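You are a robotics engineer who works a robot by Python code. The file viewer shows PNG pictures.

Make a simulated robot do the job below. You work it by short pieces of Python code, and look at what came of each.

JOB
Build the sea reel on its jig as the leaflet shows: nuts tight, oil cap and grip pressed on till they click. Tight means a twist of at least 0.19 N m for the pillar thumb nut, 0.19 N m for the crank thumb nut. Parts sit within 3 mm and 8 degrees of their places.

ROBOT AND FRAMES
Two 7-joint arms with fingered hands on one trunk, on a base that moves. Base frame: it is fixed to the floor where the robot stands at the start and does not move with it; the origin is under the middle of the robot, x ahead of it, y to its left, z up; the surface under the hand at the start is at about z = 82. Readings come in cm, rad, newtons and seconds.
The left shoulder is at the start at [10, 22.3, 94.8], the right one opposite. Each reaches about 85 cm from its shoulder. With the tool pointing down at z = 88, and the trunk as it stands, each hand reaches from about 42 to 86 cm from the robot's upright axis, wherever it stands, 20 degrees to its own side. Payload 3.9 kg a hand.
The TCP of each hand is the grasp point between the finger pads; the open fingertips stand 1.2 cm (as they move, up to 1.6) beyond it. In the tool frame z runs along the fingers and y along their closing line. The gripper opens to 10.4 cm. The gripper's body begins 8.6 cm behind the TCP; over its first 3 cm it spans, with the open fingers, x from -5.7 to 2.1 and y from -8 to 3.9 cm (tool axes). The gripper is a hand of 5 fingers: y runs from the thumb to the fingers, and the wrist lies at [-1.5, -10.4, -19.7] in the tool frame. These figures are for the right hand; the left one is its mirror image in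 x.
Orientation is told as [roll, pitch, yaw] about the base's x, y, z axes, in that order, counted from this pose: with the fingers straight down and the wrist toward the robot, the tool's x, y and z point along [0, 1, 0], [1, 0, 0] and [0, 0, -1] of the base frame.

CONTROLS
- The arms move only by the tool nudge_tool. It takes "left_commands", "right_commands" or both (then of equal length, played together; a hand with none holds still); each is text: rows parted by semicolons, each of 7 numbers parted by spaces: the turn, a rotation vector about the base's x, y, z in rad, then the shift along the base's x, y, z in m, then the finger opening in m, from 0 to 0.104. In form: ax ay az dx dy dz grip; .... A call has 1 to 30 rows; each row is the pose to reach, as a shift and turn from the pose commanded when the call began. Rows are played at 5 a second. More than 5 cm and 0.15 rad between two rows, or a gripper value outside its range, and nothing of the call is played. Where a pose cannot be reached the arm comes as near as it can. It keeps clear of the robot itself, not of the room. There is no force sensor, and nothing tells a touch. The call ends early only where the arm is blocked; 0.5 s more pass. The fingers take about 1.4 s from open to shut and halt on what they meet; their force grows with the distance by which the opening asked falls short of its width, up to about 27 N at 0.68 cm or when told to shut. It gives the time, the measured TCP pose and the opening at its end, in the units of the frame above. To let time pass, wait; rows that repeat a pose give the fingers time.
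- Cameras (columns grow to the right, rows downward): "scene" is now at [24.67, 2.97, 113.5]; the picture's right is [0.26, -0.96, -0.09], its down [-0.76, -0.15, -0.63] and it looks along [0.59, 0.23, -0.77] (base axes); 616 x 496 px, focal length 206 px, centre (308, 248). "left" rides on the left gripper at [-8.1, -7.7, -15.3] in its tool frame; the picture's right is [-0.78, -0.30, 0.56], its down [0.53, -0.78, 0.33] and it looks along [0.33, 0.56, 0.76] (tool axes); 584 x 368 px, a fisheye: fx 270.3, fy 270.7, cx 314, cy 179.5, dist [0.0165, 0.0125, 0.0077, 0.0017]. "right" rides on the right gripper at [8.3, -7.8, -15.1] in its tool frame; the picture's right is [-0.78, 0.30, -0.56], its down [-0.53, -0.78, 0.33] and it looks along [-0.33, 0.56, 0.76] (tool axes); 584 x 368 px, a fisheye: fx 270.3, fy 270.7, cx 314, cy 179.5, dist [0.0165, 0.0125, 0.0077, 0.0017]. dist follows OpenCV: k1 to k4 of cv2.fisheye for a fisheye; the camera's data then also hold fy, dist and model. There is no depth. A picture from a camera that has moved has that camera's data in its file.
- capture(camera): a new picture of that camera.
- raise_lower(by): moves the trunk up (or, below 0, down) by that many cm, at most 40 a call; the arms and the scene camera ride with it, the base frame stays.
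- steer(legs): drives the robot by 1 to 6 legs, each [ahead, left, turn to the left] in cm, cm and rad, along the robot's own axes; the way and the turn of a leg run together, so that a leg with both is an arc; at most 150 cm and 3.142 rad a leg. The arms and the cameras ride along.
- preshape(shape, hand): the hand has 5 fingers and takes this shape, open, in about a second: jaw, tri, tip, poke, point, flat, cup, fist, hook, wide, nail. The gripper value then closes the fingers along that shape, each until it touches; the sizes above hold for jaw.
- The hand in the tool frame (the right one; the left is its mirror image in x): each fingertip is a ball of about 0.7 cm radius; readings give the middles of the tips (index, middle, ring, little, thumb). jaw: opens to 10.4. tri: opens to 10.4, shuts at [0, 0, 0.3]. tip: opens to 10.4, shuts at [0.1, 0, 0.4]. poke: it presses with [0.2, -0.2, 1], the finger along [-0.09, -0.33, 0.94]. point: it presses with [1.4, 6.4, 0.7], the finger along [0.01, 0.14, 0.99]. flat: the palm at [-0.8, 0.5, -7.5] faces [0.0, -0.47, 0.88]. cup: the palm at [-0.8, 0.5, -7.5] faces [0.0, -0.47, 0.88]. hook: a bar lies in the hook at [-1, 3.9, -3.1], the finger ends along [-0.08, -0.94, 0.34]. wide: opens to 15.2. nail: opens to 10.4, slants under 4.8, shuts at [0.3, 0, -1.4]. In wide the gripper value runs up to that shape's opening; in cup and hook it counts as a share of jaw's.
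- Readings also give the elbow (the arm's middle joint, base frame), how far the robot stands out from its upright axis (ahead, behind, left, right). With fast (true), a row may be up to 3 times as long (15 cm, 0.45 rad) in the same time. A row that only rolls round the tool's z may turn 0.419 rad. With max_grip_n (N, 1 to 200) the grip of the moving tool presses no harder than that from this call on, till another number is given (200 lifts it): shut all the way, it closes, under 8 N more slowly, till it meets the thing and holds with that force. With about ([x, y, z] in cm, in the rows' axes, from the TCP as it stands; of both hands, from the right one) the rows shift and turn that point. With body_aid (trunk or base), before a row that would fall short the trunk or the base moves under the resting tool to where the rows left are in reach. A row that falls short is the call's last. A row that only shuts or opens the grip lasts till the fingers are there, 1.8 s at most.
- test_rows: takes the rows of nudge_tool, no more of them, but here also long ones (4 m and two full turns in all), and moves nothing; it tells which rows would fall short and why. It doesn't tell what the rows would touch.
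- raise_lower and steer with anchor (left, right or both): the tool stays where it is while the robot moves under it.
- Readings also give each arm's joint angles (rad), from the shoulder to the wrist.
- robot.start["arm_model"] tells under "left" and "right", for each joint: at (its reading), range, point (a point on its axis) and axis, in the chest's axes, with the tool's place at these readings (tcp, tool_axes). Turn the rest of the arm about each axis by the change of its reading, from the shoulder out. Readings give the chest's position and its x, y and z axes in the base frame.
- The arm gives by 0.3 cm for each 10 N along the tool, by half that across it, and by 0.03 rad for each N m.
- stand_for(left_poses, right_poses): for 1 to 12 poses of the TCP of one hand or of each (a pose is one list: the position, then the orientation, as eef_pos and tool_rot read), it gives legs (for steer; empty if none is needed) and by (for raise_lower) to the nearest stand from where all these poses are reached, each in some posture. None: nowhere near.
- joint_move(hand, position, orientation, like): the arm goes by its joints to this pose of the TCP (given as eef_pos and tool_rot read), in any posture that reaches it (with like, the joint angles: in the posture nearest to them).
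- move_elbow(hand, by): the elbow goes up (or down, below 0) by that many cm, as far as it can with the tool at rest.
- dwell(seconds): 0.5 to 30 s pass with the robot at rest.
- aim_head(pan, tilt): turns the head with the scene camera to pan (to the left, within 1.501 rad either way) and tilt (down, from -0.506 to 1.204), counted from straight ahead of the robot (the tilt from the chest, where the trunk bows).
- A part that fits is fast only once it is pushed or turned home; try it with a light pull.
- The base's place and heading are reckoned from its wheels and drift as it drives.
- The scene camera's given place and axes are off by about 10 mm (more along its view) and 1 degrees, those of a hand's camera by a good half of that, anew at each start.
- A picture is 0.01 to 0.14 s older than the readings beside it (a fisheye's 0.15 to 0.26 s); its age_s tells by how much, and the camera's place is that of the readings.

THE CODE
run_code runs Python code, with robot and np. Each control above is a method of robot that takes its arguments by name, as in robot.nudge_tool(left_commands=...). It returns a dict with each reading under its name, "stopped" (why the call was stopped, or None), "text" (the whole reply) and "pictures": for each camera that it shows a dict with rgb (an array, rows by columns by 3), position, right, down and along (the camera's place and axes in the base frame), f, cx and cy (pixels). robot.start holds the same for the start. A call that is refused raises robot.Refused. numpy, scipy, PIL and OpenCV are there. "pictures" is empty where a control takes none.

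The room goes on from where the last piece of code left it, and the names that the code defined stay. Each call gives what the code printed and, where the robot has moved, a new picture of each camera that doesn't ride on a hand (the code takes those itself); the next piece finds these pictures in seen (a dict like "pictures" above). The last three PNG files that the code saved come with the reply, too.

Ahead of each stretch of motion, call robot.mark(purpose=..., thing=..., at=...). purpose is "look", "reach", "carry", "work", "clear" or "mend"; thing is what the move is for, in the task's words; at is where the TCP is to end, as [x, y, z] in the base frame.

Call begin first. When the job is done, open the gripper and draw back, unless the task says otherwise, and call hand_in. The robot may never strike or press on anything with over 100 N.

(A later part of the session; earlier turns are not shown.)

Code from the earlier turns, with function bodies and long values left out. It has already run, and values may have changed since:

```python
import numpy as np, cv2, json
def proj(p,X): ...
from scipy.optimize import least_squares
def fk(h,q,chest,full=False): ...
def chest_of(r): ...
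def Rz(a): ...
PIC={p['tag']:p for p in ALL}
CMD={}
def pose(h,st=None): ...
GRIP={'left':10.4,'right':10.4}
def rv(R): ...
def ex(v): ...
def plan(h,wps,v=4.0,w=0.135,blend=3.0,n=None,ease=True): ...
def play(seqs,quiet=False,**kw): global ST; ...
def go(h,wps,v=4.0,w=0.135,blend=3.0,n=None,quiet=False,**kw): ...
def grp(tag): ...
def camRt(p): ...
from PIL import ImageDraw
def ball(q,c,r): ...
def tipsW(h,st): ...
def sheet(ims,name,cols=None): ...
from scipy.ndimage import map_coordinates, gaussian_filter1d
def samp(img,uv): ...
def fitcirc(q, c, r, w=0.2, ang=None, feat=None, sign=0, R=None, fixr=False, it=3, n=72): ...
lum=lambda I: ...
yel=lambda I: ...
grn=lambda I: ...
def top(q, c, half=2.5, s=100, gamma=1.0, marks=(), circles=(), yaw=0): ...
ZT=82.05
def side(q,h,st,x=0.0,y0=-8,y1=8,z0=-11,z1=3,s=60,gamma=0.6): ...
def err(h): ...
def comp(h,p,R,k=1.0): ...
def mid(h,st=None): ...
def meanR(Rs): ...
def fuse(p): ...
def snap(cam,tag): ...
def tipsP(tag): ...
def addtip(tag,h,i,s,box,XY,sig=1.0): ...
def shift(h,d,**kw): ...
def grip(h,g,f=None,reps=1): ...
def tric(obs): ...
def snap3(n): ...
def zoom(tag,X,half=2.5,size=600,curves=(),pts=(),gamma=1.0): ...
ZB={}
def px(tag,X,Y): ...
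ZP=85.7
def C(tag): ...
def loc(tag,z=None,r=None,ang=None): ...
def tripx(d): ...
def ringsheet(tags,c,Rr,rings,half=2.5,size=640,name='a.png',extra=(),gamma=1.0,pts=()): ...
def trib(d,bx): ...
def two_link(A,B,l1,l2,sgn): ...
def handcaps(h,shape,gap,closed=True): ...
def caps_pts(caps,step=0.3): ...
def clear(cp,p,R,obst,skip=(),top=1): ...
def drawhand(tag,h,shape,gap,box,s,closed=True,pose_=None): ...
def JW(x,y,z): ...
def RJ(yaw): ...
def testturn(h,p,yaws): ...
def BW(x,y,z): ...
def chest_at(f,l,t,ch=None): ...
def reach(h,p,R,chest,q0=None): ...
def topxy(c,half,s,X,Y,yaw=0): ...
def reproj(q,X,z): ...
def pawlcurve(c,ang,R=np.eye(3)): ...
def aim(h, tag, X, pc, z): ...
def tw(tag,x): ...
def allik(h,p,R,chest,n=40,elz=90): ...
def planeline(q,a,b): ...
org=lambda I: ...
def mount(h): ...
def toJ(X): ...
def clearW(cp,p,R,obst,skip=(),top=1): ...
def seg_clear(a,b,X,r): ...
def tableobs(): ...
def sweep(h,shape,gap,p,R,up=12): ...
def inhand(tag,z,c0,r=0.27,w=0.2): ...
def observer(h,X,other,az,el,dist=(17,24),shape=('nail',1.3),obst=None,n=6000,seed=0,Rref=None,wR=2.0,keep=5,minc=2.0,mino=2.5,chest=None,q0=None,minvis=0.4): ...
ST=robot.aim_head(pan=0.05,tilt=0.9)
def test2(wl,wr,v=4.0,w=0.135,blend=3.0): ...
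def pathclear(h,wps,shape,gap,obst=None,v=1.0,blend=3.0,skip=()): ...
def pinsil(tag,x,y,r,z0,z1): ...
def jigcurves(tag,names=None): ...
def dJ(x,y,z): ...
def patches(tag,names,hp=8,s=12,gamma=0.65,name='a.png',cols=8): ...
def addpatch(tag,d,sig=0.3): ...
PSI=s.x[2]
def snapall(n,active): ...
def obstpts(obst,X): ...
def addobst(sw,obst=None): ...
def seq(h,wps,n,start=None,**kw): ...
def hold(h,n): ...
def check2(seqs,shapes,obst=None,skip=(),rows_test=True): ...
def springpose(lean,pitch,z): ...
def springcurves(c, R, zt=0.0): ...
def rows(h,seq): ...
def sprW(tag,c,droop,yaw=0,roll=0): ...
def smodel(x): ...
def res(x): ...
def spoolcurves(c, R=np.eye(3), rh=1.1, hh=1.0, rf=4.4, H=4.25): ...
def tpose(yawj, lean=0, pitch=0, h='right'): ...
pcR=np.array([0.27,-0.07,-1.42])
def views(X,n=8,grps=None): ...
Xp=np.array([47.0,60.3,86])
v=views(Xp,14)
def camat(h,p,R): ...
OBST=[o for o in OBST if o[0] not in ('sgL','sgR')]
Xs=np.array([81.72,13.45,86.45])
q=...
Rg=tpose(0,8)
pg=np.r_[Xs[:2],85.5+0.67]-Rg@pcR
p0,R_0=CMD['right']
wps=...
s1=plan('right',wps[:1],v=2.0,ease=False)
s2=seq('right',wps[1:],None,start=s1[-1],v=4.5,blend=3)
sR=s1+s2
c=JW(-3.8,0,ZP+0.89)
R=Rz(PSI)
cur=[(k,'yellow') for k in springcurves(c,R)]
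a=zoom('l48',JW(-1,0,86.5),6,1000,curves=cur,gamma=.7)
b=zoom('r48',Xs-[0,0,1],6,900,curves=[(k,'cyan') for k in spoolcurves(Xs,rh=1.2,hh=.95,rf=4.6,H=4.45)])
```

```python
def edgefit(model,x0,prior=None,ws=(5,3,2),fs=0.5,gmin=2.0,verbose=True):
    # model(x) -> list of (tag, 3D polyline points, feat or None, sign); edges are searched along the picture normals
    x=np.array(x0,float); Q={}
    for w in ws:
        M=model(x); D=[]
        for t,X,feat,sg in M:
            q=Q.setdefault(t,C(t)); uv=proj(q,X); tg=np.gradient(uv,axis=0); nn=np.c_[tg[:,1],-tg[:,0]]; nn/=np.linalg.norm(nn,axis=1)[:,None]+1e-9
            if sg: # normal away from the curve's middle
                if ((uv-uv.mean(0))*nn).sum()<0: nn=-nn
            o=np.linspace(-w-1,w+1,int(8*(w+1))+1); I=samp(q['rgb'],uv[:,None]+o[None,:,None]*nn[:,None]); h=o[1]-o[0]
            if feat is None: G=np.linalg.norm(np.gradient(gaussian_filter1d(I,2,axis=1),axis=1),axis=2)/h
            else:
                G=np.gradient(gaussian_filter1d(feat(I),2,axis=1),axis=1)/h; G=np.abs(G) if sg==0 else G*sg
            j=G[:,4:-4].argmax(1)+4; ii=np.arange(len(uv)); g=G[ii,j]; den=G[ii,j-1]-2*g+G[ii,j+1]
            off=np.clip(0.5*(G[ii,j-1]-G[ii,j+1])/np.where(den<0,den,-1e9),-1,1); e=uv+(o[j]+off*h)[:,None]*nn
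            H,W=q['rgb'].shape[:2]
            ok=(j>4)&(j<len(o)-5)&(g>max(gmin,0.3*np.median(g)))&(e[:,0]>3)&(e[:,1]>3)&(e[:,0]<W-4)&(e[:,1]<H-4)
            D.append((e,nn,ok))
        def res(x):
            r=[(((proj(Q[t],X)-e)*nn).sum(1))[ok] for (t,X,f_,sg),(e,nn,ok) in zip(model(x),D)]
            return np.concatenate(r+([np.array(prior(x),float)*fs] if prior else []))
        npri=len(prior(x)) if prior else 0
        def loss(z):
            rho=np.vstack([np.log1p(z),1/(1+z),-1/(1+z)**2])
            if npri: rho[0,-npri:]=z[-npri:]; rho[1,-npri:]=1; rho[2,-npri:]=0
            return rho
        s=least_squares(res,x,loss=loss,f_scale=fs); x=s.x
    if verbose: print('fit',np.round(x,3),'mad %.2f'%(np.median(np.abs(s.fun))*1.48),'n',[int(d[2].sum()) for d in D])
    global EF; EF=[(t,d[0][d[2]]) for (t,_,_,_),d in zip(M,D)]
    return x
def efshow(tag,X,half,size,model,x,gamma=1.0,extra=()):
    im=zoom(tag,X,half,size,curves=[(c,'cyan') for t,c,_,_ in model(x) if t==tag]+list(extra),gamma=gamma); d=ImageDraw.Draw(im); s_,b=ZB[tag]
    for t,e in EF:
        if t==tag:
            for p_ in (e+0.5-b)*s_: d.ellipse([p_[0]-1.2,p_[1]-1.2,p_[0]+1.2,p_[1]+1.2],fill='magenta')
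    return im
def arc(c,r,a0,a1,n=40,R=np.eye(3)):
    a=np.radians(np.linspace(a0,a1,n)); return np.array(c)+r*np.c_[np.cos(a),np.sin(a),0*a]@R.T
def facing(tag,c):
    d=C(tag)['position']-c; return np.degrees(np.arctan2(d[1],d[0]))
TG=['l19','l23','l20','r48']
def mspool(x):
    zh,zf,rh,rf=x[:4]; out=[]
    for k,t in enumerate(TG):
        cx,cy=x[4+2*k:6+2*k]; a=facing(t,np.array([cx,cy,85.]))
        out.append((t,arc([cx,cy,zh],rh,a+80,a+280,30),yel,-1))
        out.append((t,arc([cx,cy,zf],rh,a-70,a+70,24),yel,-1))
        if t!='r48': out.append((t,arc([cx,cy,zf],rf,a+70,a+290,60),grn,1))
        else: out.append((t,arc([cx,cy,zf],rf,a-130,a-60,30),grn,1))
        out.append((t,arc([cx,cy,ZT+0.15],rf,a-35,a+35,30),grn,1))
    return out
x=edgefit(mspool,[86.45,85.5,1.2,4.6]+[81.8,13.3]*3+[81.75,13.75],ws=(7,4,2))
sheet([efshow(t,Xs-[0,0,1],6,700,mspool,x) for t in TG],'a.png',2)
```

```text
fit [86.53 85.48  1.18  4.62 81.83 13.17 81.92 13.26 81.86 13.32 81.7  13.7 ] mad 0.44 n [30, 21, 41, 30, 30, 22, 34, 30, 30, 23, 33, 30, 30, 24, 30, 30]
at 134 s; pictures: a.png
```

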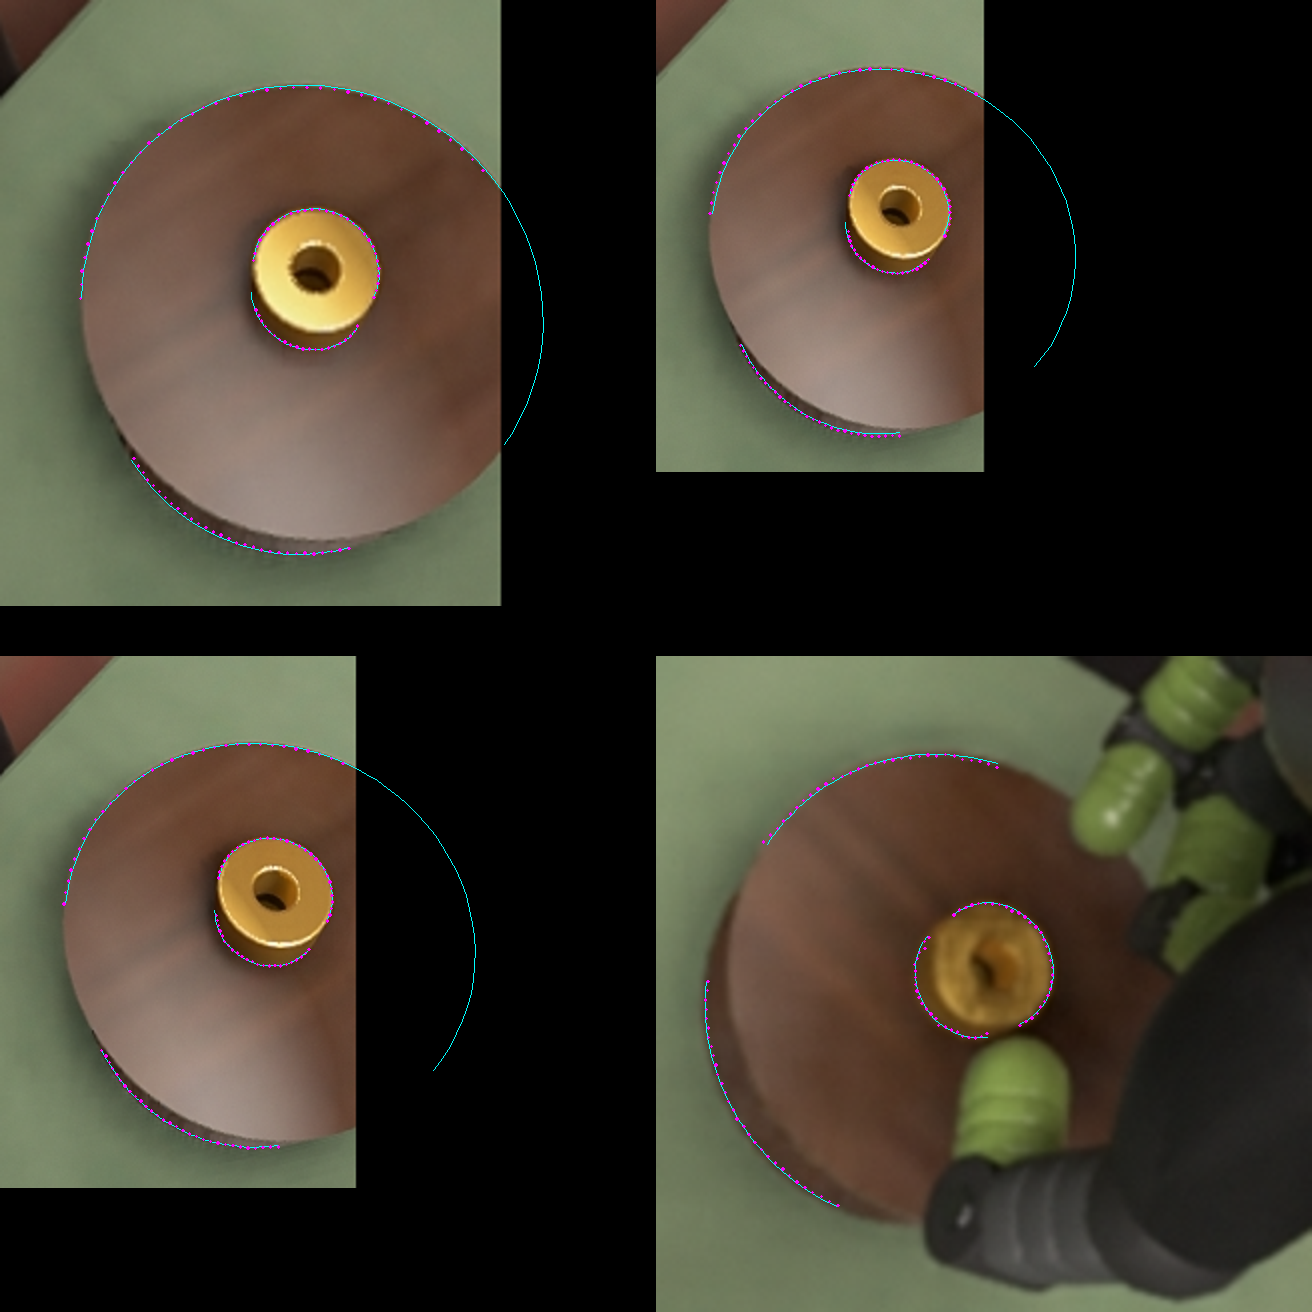

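```python
Xs=np.array([81.70,13.70,86.53])
tgt=aim('right','r48',Xs,pcR,84.62); print(tgt)
go('right',[(tgt,)],v=1.2)
snap('right','r49')
TG=['r49']
def mspool1(x,t):
    cx,cy,dz=x[:3]; zh,zf,rh,rf=86.53+dz,85.48+dz,1.18,4.62; a=facing(t,np.array([cx,cy,85.]))
    return [(t,arc([cx,cy,zf],rh,a-70,a+30,24),yel,-1),(t,arc([cx,cy,zf],rf,a-120,a-60,30),grn,1),(t,arc([cx,cy,ZT+0.15+dz],rf,a-45,a+35,30),grn,1)]
m=lambda x:mspool1(x,'r49')
x=edgefit(m,[81.7,13.7,0],prior=lambda x:[x[2]/0.1])
pm,Rm=PIC['r49']['tool']; print('hub in tool',Rm.T@(np.array([x[0],x[1],86.12+x[2]])-pm))
efshow('r49',Xs-[0,0,1],6,900,m,x).save('a.png')
```

```text
[81.81 13.53 84.75]
right t=135.0 pos [81.74 13.56 84.8 ] err [-0.07  0.03  0.05] rerr [ 0.    0.12 -0.09] gap 3.64
fit [81.73 13.54 -0.12] mad 0.29 n [24, 30, 30]
hub in tool [ 0.16 -0.09 -1.24]
at 135 s; pictures: scene, a.png
```

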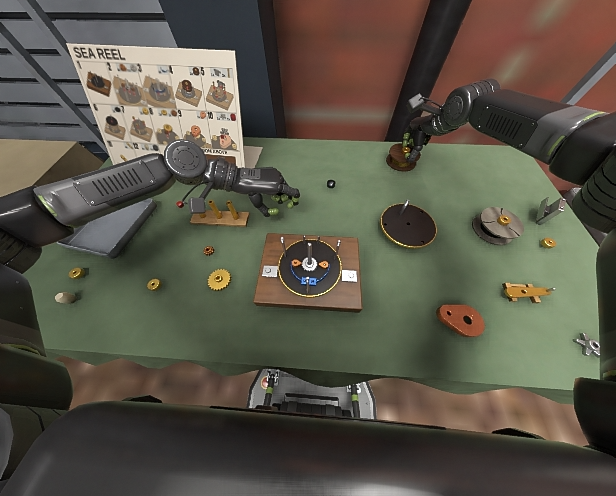

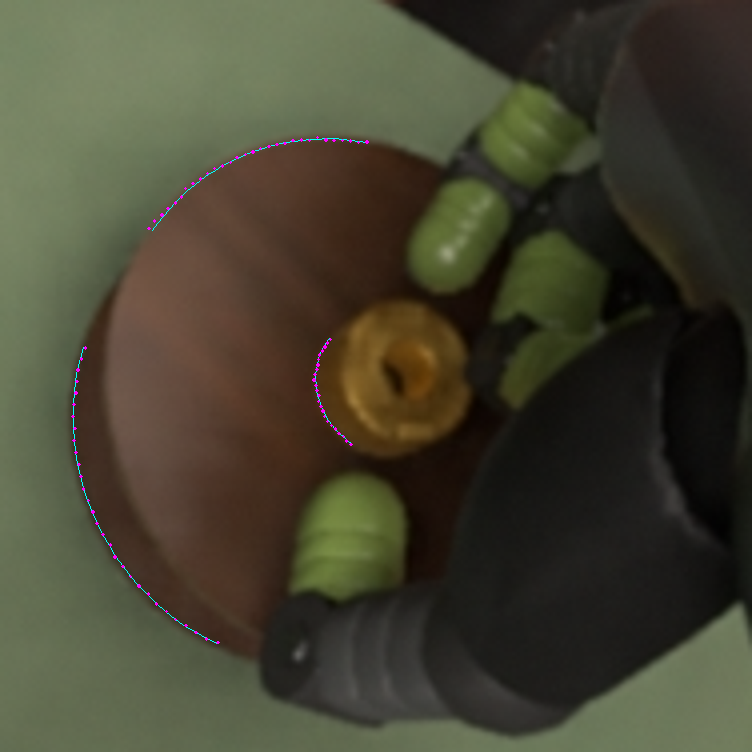

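```python
shift('right',Rg@np.array([-0.09,0,0])+[0,0,-0.24])
grip('right',0,12)
robot.mark(purpose='carry',thing='wooden spool',at=list(map(float,JW(0,0,89.7))))
shift('right',[0,0,3.2],v=0.9)
snapall(50,'right')
def mspoolH(x,tags,c0,R_0=np.eye(3),parts=None):
    # c0+x[:3]: middle of the top flange's upper face; x[3:5]: tilt about base x,y
    c=c0+x[:3]; R=ex(np.r_[x[3:5],0])@R_0; out=[]
    for t in tags:
        a=facing(t,c)
        if t[0]=='r': out+=[(t,arc(c,1.18,a-70,a+30,24,R),yel,-1),(t,arc(c,4.62,a-120,a-60,30,R),None,0),(t,arc(c-R[:,2]*3.3,4.62,a-45,a+35,30,R),None,0),(t,arc(c+R[:,2]*1.05,1.18,a+150,a+230,16,R),yel,-1)]
    return out
c0=tw('r50',[0.27,-0.07,-1.42])-[0,0,0.64]
m=lambda x:mspoolH(x,['r50'],c0)
x=edgefit(m,[0,0,0,0,0],prior=lambda x:[x[2]/0.2,x[3]/0.1,x[4]/0.1])
print('tilt',np.degrees(x[3:5]),c0+x[:3])
sheet([efshow('r50',c0,6,800,m,x),zoom('s50',c0,8,800)],'a.png')
```

```text
right t=135.7 pos [81.77 13.36 84.6 ] err [-0.05 -0.08  0.1 ] rerr [ 0.06 -0.22 -0.09] gap 3.63
right t=136.5 pos [81.77 13.31 84.65] err [-0.05 -0.13  0.15] rerr [0.01 0.06 0.02] gap 2.5
tips [0.14, 1.77, -1.31] [0.22, -2.13, -1.58]
right t=138.0 pos [81.79 13.48 87.64] err [-0.03  0.04 -0.06] rerr [-0.12  0.15  0.02] gap 0.0
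fit [ 0.15 -0.18 -0.26  0.05  0.04] mad 0.64 n [10, 17, 30, 2]
tilt [3.02 2.25] [81.82 13.43 88.19]
at 138 s; pictures: scene, a.png
```

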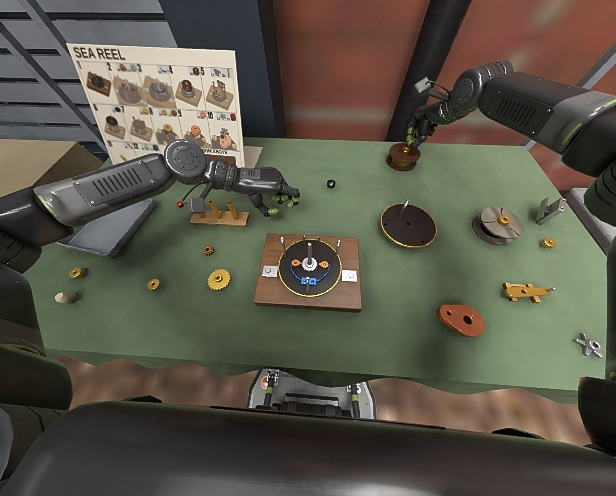

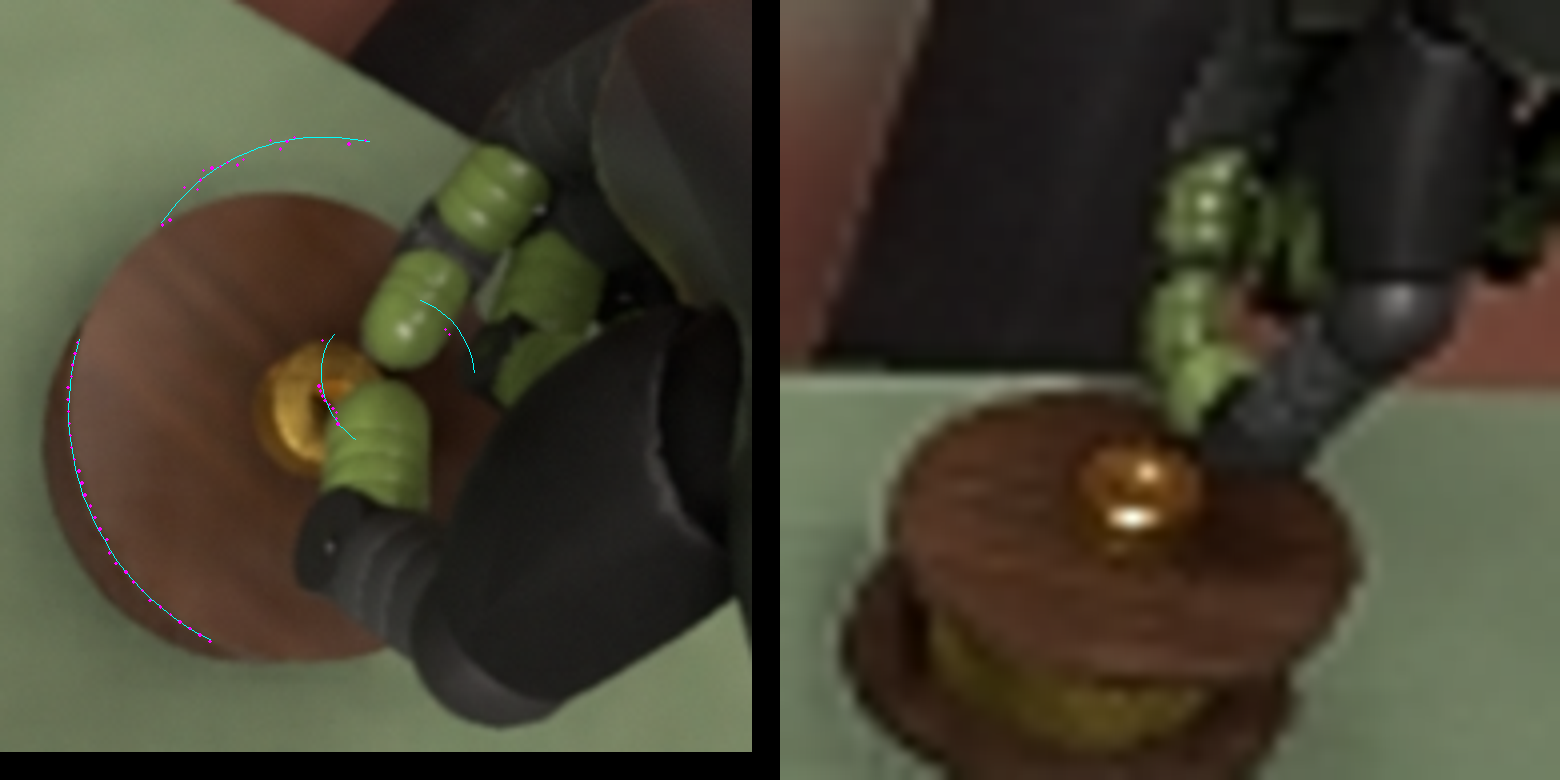

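```python
m=lambda x:mspool1(x,'r50')
x=edgefit(m,[81.7,13.6,0],prior=lambda x:[x[2]/0.1],ws=(7,4,2))
efshow('r50',Xs-[0,0,1],6,700,m,x).save('a.png')
for yaw in range(-40,200,5):
    R=tpose(yaw,0); p=JW(0,0,89.75)-R@np.array([-0.1,0,0])
    print(yaw,[clearW(caps_pts(handcaps('right','tri',g)),p,R,OBST)[0] for g in (9.0,10.4)])
```

```text
fit [81.77 13.58 -0.08] mad 0.32 n [24, 30, 30]
-40 [(0.83, 'stR', 'mmid'), (0.87, 'stR', 'mprox')]
-35 [(0.56, 'fR', 'itip'), (0.58, 'fR', 'itip')]
-30 [(0.27, 'fR', 'itip'), (0.21, 'fR', 'itip')]
-25 [(0.13, 'fR', 'itip'), (0.03, 'fR', 'itip')]
-20 [(0.17, 'fR', 'itip'), (0.04, 'fR', 'itip')]
-15 [(0.39, 'fR', 'itip'), (0.25, 'fR', 'itip')]
-10 [(-0.08, 'stF', 'tprox'), (-0.07, 'stF', 'tprox')]
-5 [(-0.55, 'stF', 'tprox'), (-0.58, 'stF', 'tprox')]
0 [(-0.92, 'stF', 'tprox'), (-1.08, 'stF', 'tprox')]
5 [(-0.73, 'stF', 'tprox'), (-0.81, 'stF', 'tprox')]
10 [(-0.28, 'stF', 'tprox'), (-0.32, 'stF', 'tprox')]
15 [(0.2, 'stF', 'tprox'), (0.13, 'fL', 'itip')]
20 [(0.26, 'fL', 'mtip'), (0.13, 'fL', 'mtip')]
25 [(0.1, 'fL', 'mtip'), (0.03, 'fL', 'mtip')]
30 [(0.13, 'fL', 'mtip'), (0.08, 'fL', 'mtip')]
35 [(0.33, 'fL', 'mtip'), (0.36, 'fL', 'mtip')]
40 [(0.67, 'fL', 'mtip'), (0.77, 'fL', 'mtip')]
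45 [(0.65, 'stL', 'imid'), (0.61, 'stL', 'imid')]
50 [(0.2, 'stL', 'imid'), (0.16, 'stL', 'imid')]
55 [(-0.24, 'stL', 'imid'), (-0.31, 'stL', 'imid')]
60 [(-0.58, 'stL', 'imid'), (-0.79, 'stL', 'imid')]
65 [(-0.57, 'stL', 'imid'), (-0.86, 'stL', 'imid')]
70 [(-0.21, 'stL', 'imid'), (-0.36, 'stL', 'imid')]
75 [(-0.5, 'stL', 'mmid'), (-0.6, 'stL', 'mmid')]
80 [(-0.84, 'stL', 'mmid'), (-1.06, 'stL', 'mmid')]
85 [(-0.56, 'stL', 'mmid'), (-0.58, 'stL', 'mmid')]
90 [(-0.09, 'stL', 'mmid'), (-0.09, 'stL', 'mmid')]
95 [(0.39, 'stL', 'mmid'), (0.41, 'stL', 'mmid')]
100 [(-0.06, 'stR', 'tprox'), (-0.06, 'stR', 'tprox')]
105 [(-0.53, 'stR', 'tprox'), (-0.56, 'stR', 'tprox')]
110 [(-0.91, 'stR', 'tprox'), (-1.06, 'stR', 'tprox')]
115 [(-0.74, 'stR', 'tprox'), (-0.82, 'stR', 'tprox')]
120 [(-0.29, 'stR', 'tprox'), (-0.33, 'stR', 'tprox')]
125 [(0.19, 'stR', 'tprox'), (0.16, 'stR', 'tprox')]
130 [(0.66, 'stR', 'tprox'), (0.64, 'stR', 'tprox')]
135 [(0.86, 'stL', 'lprox'), (0.86, 'stL', 'lprox')]
140 [(0.9, 'stL', 'lprox'), (0.9, 'stL', 'lprox')]
145 [(1.03, 'stL', 'lprox'), (1.03, 'stL', 'lprox')]
150 [(0.76, 'fR', 'ttip'), (0.76, 'fR', 'ttip')]
155 [(0.42, 'fR', 'ttip'), (0.37, 'fR', 'ttip')]
160 [(0.17, 'fR', 'ttip'), (0.09, 'fR', 'ttip')]
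165 [(-0.23, 'stF', 'imid'), (-0.3, 'stF', 'imid')]
170 [(-0.58, 'stF', 'imid'), (-0.78, 'stF', 'imid')]
175 [(-0.58, 'stF', 'imid'), (-0.88, 'stF', 'imid')]
180 [(-0.23, 'stF', 'imid'), (-0.38, 'stF', 'imid')]
185 [(-0.49, 'stF', 'mmid'), (-0.58, 'stF', 'mmid')]
190 [(-0.85, 'stF', 'mmid'), (-1.07, 'stF', 'mmid')]
195 [(-0.58, 'stF', 'mmid'), (-0.59, 'stF', 'mmid')]
at 138 s; pictures: a.png
```

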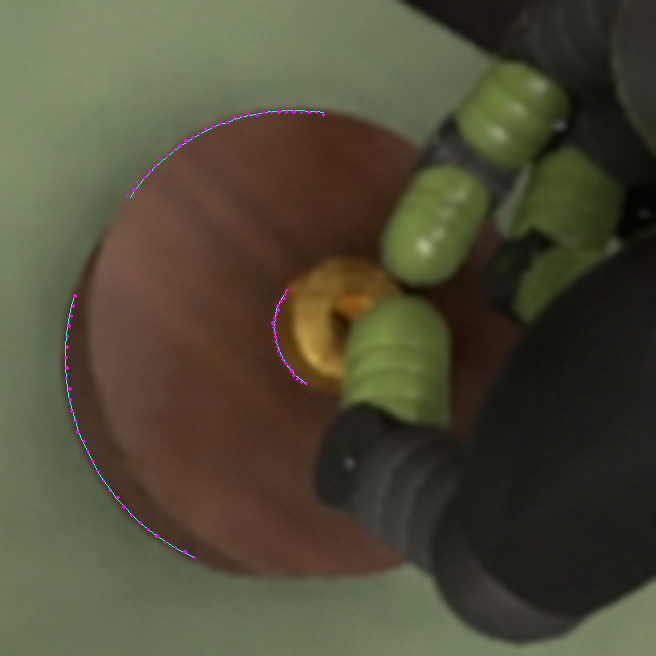

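```python
def preshape(h,shape):
    global ST
    keep=dict(CMD)
    ST=robot.preshape(shape=shape,hand=h); GRIP[h]=15.2 if shape=='wide' else 10.4; SHAPE[h]=shape
    if ST['stopped']: print('STOPPED',ST['stopped'])
    print(h,shape,ST['time_s'],pose(h)[0]-keep[h][0],ST[h+'_finger_gap'],ST[h+'_fingertips'])
SHAPE={'left':'nail','right':'nail'}
Xs=np.array([81.75,13.6,86.53])
Rg=tpose(0,0)
tgt=np.r_[Xs[:2],85.1]-Rg@np.array([-0.12,0,0])
robot.mark(purpose='mend',thing='wooden spool',at=list(map(float,tgt)))
preshape('right','tri')
go('right',[(tgt+[0,0,2.0],Rg),(tgt,Rg)],v=1.0,blend=0.5)
snap('right','r51')
m=lambda x:mspool1(x,'r51')
x=edgefit(m,[81.75,13.6,0],prior=lambda x:[x[2]/0.1],ws=(7,4,2))
pm,Rm=PIC['r51']['tool']; print('flange top in tool',Rm.T@(np.array([x[0],x[1],85.48+x[2]])-pm))
efshow('r51',Xs-[0,0,1],8,900,m,x).save('a.png')
```

```text
right tri 138.9 [-0.02  0.08 -0.09] 9.43 [[0.7, 5.53, 0.45], [-0.89, 5.06, 0.43], [-2.58, -0.66, -5.62], [-3.59, -0.91, -6.21], [0.02, -5.74, 0.22]]
right t=140.4 pos [81.64 13.78 84.95] err [-0.09  0.06 -0.15] rerr [-0.14  0.15 -0.03] gap 9.74
fit [81.78 13.61 -0.21] mad 0.30 n [24, 30, 30]
flange top in tool [-0.22  0.04 -0.32]
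at 141 s; pictures: scene, a.png
```

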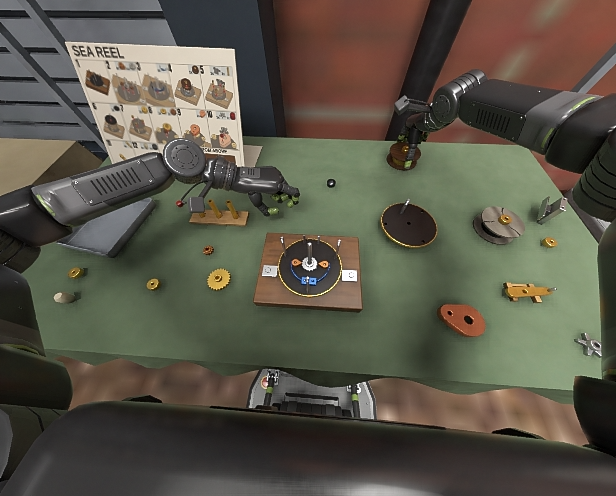

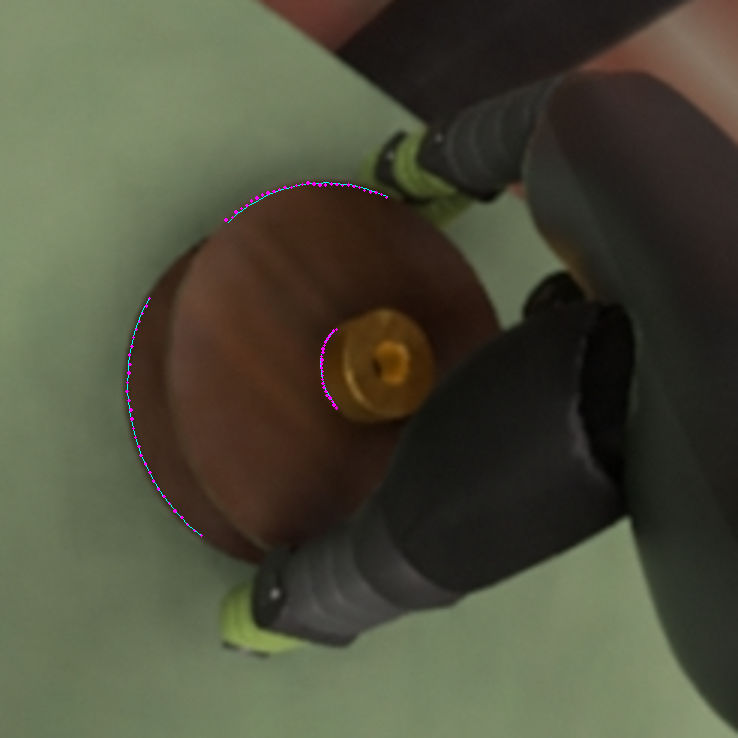

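```python
print(ST['right_fingertips'])
grip('right',0,15)
print(ST['right_fingertips'])
snap('right','r52')
m=lambda x:mspool1(x,'r52')
x=edgefit(m,[81.75,13.6,-0.1],prior=lambda x:[x[2]/0.2],ws=(7,4,2))
pm,Rm=PIC['r52']['tool']; print('flange top in tool',Rm.T@(np.array([x[0],x[1],85.48+x[2]])-pm))
efshow('r52',Xs-[0,0,1],8,900,m,x).save('a.png')
```

```text
[[0.96, 5.77, 0.32], [-0.98, 5.89, 0.39], [-2.58, -0.66, -5.62], [-3.59, -0.91, -6.21], [0.03, -5.91, 0.2]]
right t=143.5 pos [81.66 13.78 84.95] err [-0.07  0.06 -0.15] rerr [-0.14  0.15 -0.03] gap 9.14
tips [0.88, 5.28, 0.51] [-0.05, -5.46, 0.3]
[[0.88, 5.28, 0.51], [-0.94, 4.95, 0.44], [-2.58, -0.66, -5.62], [-3.59, -0.91, -6.21], [-0.05, -5.46, 0.3]]
fit [81.57 13.49 -0.14] mad 0.31 n [24, 27, 30]
flange top in tool [-0.3  -0.2  -0.39]
at 144 s; pictures: scene, a.png
```

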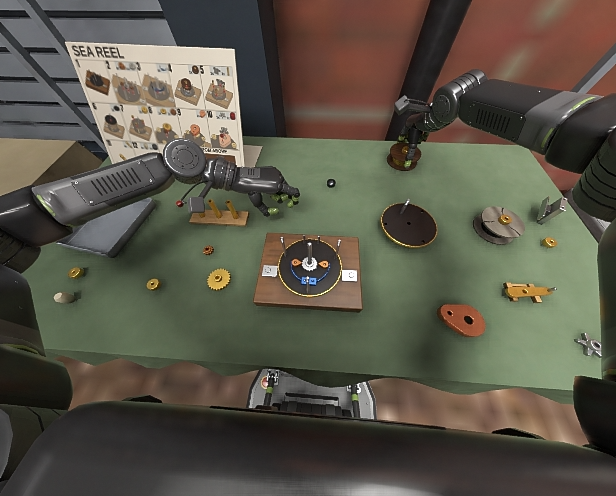

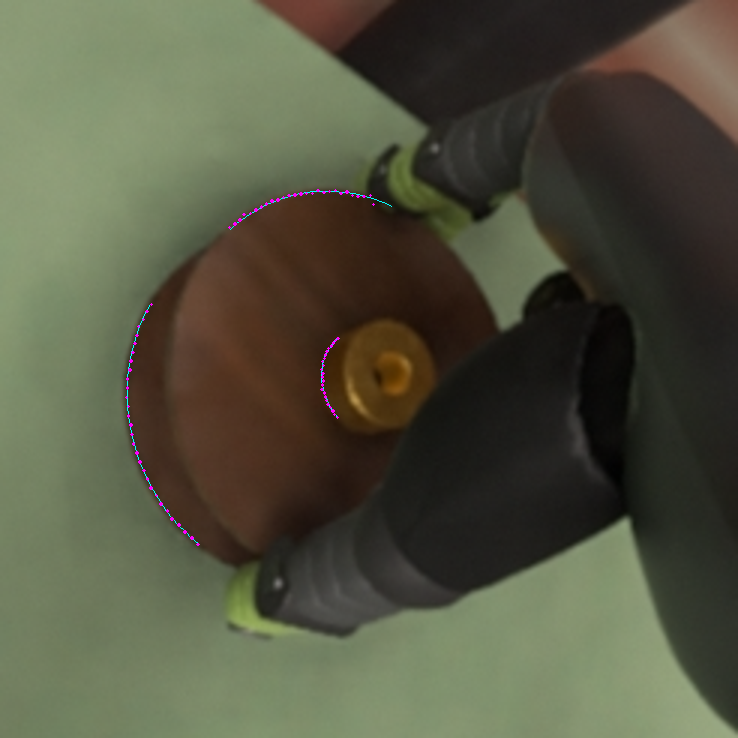

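```python
robot.mark(purpose='carry',thing='wooden spool',at=list(map(float,JW(0,0,89.8))))
shift('right',[0,0,3.2],v=1.0)
print(ST['right_fingertips'])
snapall(53,'right')
def mspoolH(x,tags,c0):
    c=c0+x[:3]; R=ex(np.r_[x[3:5],0]); out=[]
    for t in tags:
        a=facing(t,c)
        if t[0]=='r': out+=[(t,arc(c,1.18,a-70,a+30,24,R),yel,-1),(t,arc(c,4.62,a-110,a-60,30,R),None,0),(t,arc(c-R[:,2]*3.3,4.62,a-45,a+35,30,R),None,0),(t,arc(c+R[:,2]*1.05,1.18,a+150,a+260,24,R),yel,-1),(t,arc(c,4.62,a+175,a+205,14,R),None,0)]
    return out
for t in ('r52','r53'):
    c0=tw(t,[-0.3,-0.2,-0.39])
    m=lambda x:mspoolH(x,[t],c0)
    x=edgefit(m,[0,0,0,0,0],prior=lambda x:[x[2]/0.2,x[3]/0.1,x[4]/0.1])
    pm,Rm=PIC[t]['tool']; print('tilt',np.degrees(x[3:5]),Rm.T@(c0+x[:3]-pm))
sheet([efshow('r53',c0,8,800,m,x),zoom('s53',c0,8,800)],'a.png')
```

```text
right t=145.1 pos [81.72 13.74 88.23] err [-0.01  0.02 -0.07] rerr [-0.18  0.38 -0.03] gap 3.31
[[0.81, 2.34, 0.27], [-0.81, 2.04, 0.25], [-2.51, -0.54, -6.45], [-3.72, -0.62, -7.12], [0.21, -1.23, -0.02]]
fit [-0.08  0.06  0.13  0.01  0.  ] mad 0.17 n [24, 30, 30, 24, 11]
tilt [0.36 0.13] [-0.23 -0.27 -0.52]
fit [-0.21 -0.18 -0.1   0.17 -0.06] mad 0.74 n [4, 17, 22, 0, 6]
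tilt [ 9.5  -3.43] [-0.44 -0.44 -0.29]
at 145 s; pictures: scene, a.png
```

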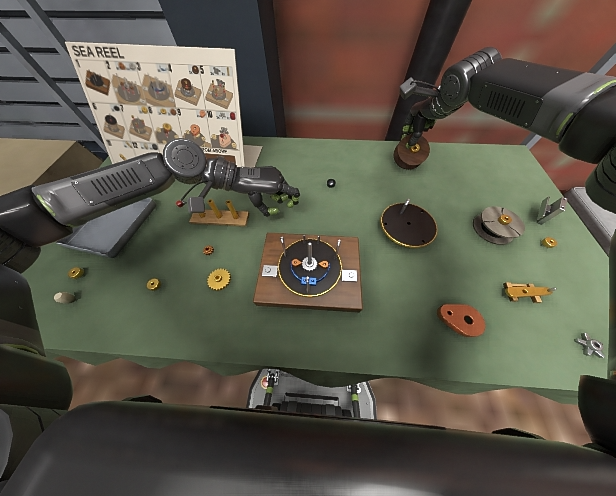

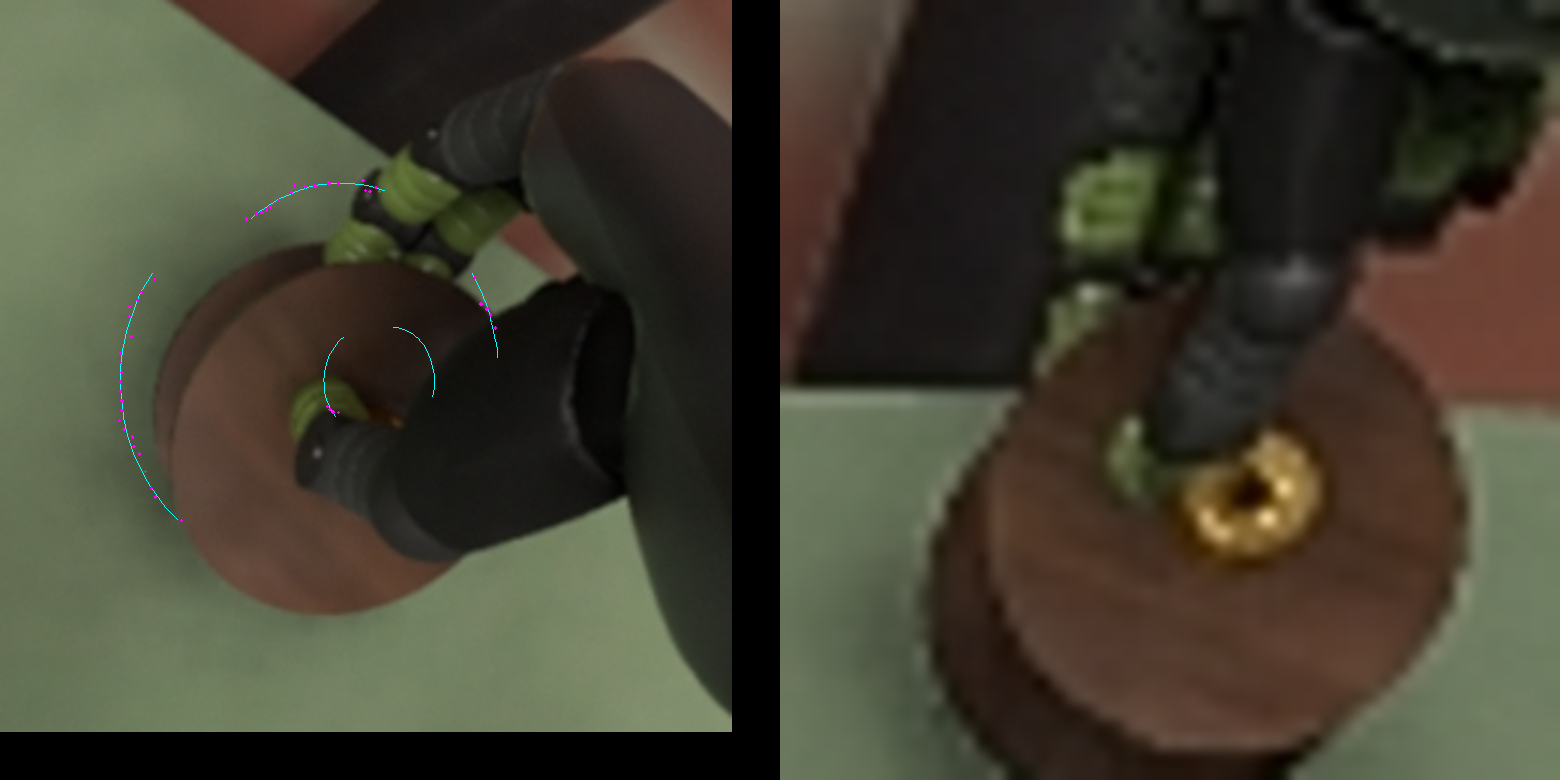

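```python
snapall(54,'right')
c0=np.array([80,13.2,86.5])
a=zoom('r54',c0,8,900); b=zoom('s54',c0-[0,0,1],9,900)
sheet([a,b],'a.png'); print(a.size,b.size)
print(tipsP('r54'))
```

```text
(684, 684) (870, 870)
[[83.93 14.97 87.92]
 [83.9  13.32 87.94]
 [81.67 11.24 94.65]
 [81.79 10.03 95.33]
 [80.51 13.8  88.23]]
at 145 s; pictures: a.png
```

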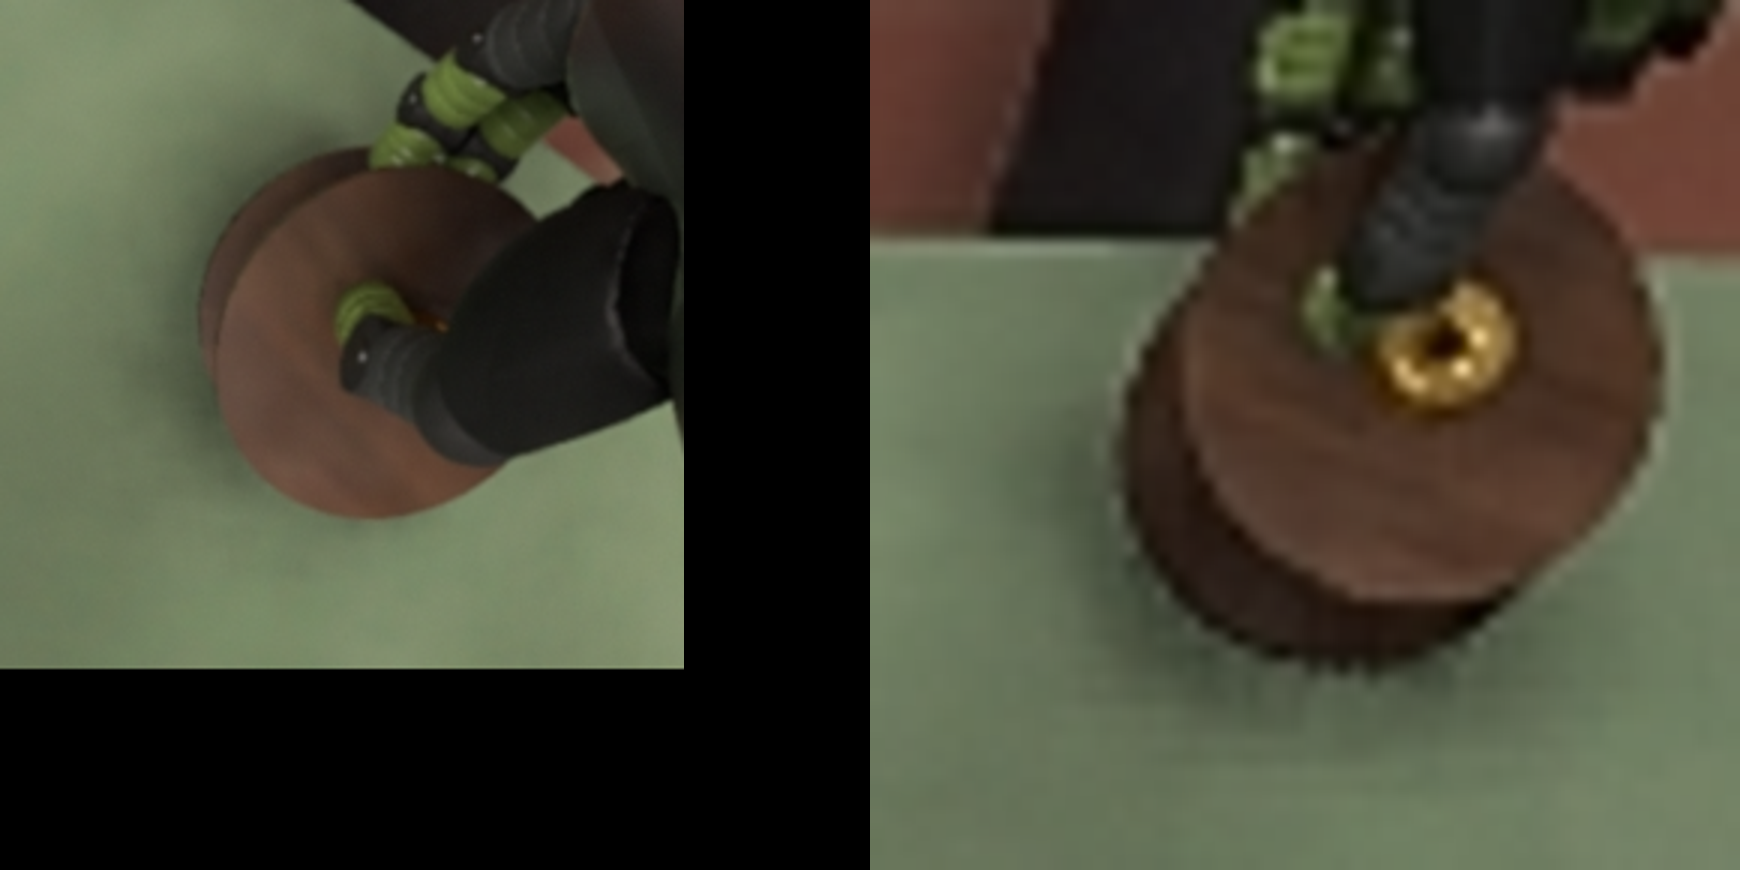

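```python
Pk={('r54',0):[(218,370),(225,320),(260,240),(320,186),(380,167),(450,168),(520,198),(240,455),(300,500),(380,518),(460,497),(505,462)],
    ('r54',1):[(200,310),(208,260),(245,200),(300,161),(360,147),(203,345)],
    ('s54',0):[(1187,350),(1200,280),(1250,200),(1560,180),(1640,270),(1662,360),(1635,460),(1560,555),(1420,600),(1300,565),(1215,470)],
    ('s54',1):[(1125,450),(1140,380),(1140,530),(1230,630),(1350,665),(1470,630)]}
Pk={k:np.array([px(k[0],X-(870 if k[0][0]=='s' else 0),Y) for X,Y in v]) for k,v in Pk.items()}
def rs(x):
    R=ex(np.r_[x[3:5],0]); r=[]
    for (t,k),uv in Pk.items():
        cur=proj(C(t),arc(x[:3]-R[:,2]*(3.3 if k else 0.05),4.62,0,360,1440,R))+(x[5:7] if t[0]=='s' else 0)
        r+=list(np.linalg.norm(uv[:,None]-cur[None],axis=2).min(1))
    return np.r_[r,x[5:7]/1.0]
s=least_squares(rs,[81,13,87,0,-0.5,0,0],diff_step=1e-4); x=s.x; R=ex(np.r_[x[3:5],0]); print(x,np.degrees(x[3:5]),np.abs(s.fun).mean())
B=arc(x[:3]-R[:,2]*3.45,4.62,0,360,360,R); lo=B[B[:,2].argmin()]; print('lowest',lo,'axis',R[:,2])
print('tips in spool frame',(tipsP('r54')-x[:3])@R)
cur=[(arc(x[:3]-R[:,2]*d,r_,0,360,60,R),'cyan') for d,r_ in ((0,4.62),(3.45,4.62),(-1.05,1.18))]
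sheet([zoom('r54',c0,8,900,curves=cur),zoom('s54',c0-[0,0,1],9,900,curves=cur)],'a.png')
SP=(x[:3].copy(),R.copy(),lo.copy())
```

```text
[80.49 12.   87.45  0.1  -0.47  0.19  0.75] [  5.58 -26.83] 0.379483115260495
lowest [78.02 11.51 82.27] axis [-0.45 -0.09  0.89]
tips in spool frame [[ 3.22  2.92 -1.42]
 [ 3.23  1.29 -1.23]
 [ 4.31 -0.11  5.93]
 [ 4.75 -1.25  6.59]
 [ 0.33  1.86  0.51]]
at 145 s; pictures: a.png
```

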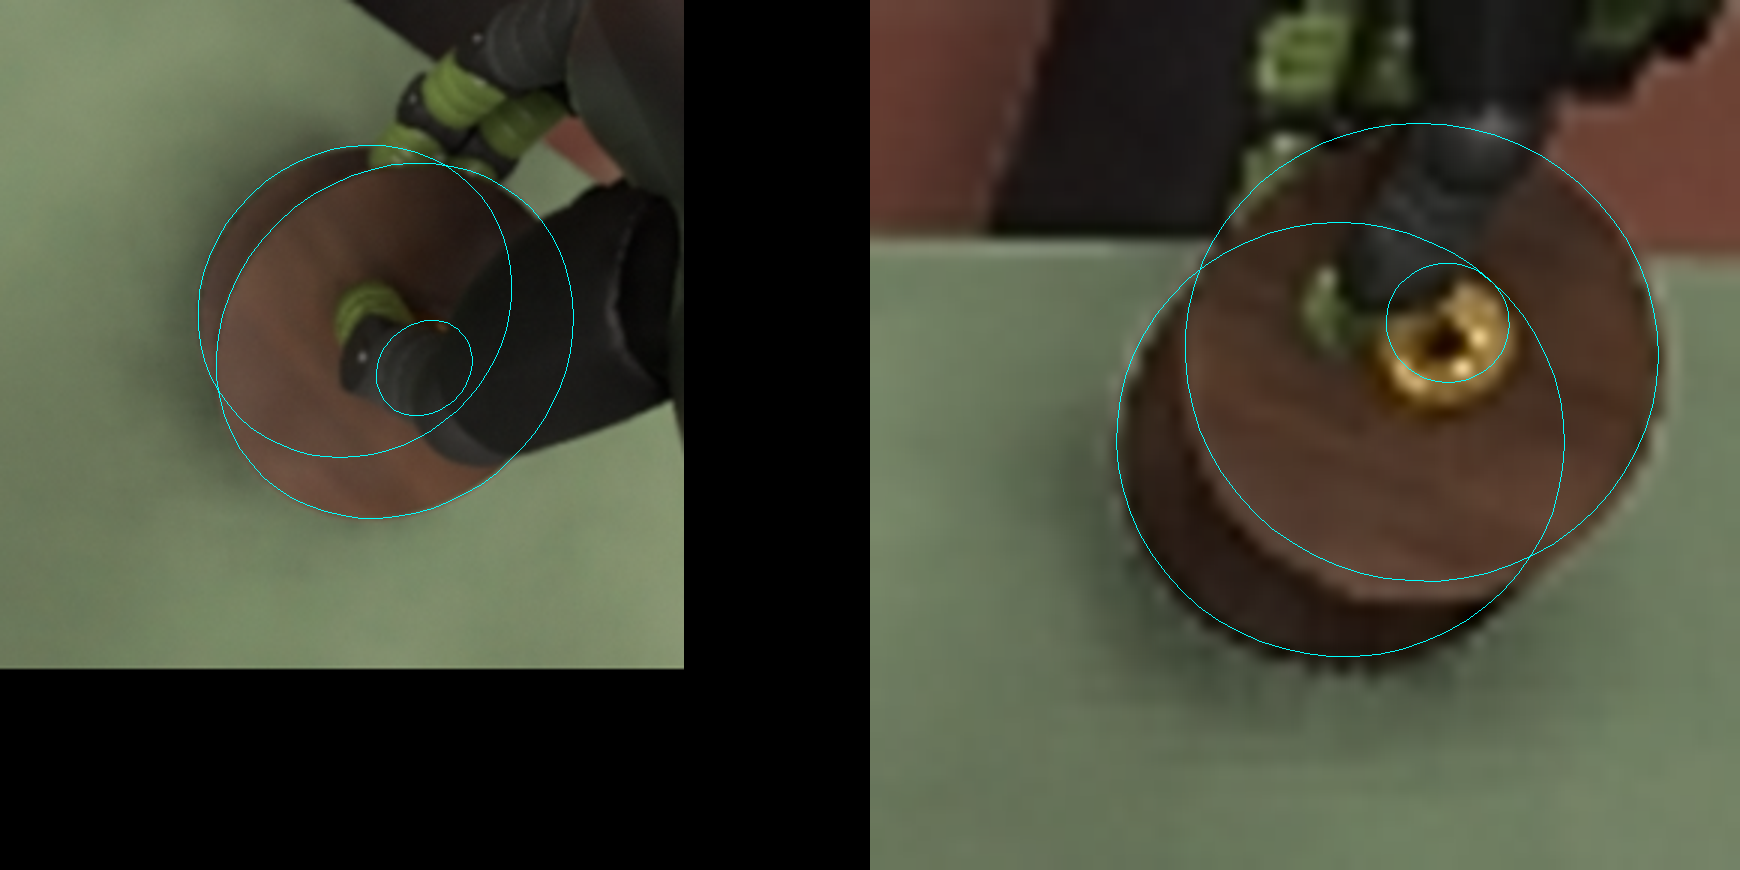

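```python
p0,R_0=CMD['right']
dxy=np.array([0.8,-0.5,0])
st=[(0.1,-0.25,3.8),(0.2,-0.55,4.6),(0.3,-0.9,5.4),(0.4,-1.25,6.2),(0.5,-1.55,7.0),(0.6,-1.85,7.8),(0.7,-2.1,8.6),(0.8,-2.3,9.3),(0.9,-2.45,9.9),(1,-2.5,10.4),(1,-2.5,10.4)]
robot.mark(purpose='mend',thing='wooden spool',at=list(map(float,p0+dxy+[0,0,-2.5])))
play({'right':[(p0+a*dxy+[0,0,dz],R_0,g) for a,dz,g in st]})
print(ST['right_fingertips'])
snapall(55,'right')
m=lambda x:mspool1(x,'r55')
x=edgefit(m,[82.5,12.5,0],prior=lambda x:[x[2]/0.1],ws=(12,7,4,2))
sheet([efshow('r55',Xs-[0,0,1],8,900,m,x),zoom('s55',Xs-[0,0,1],9,700)],'a.png')
```

```text
right t=147.6 pos [82.43 13.16 85.78] err [-0.1  -0.06 -0.02] rerr [-0.16  0.26 -0.09] gap 9.95
[[0.93, 5.77, 0.35], [-0.82, 5.99, 0.37], [-2.42, -0.72, -5.47], [-3.68, -0.92, -6.16], [0.06, -5.94, 0.1]]
fit [82.27 11.7  -0.05] mad 0.32 n [24, 30, 30]
at 148 s; pictures: scene, a.png
```

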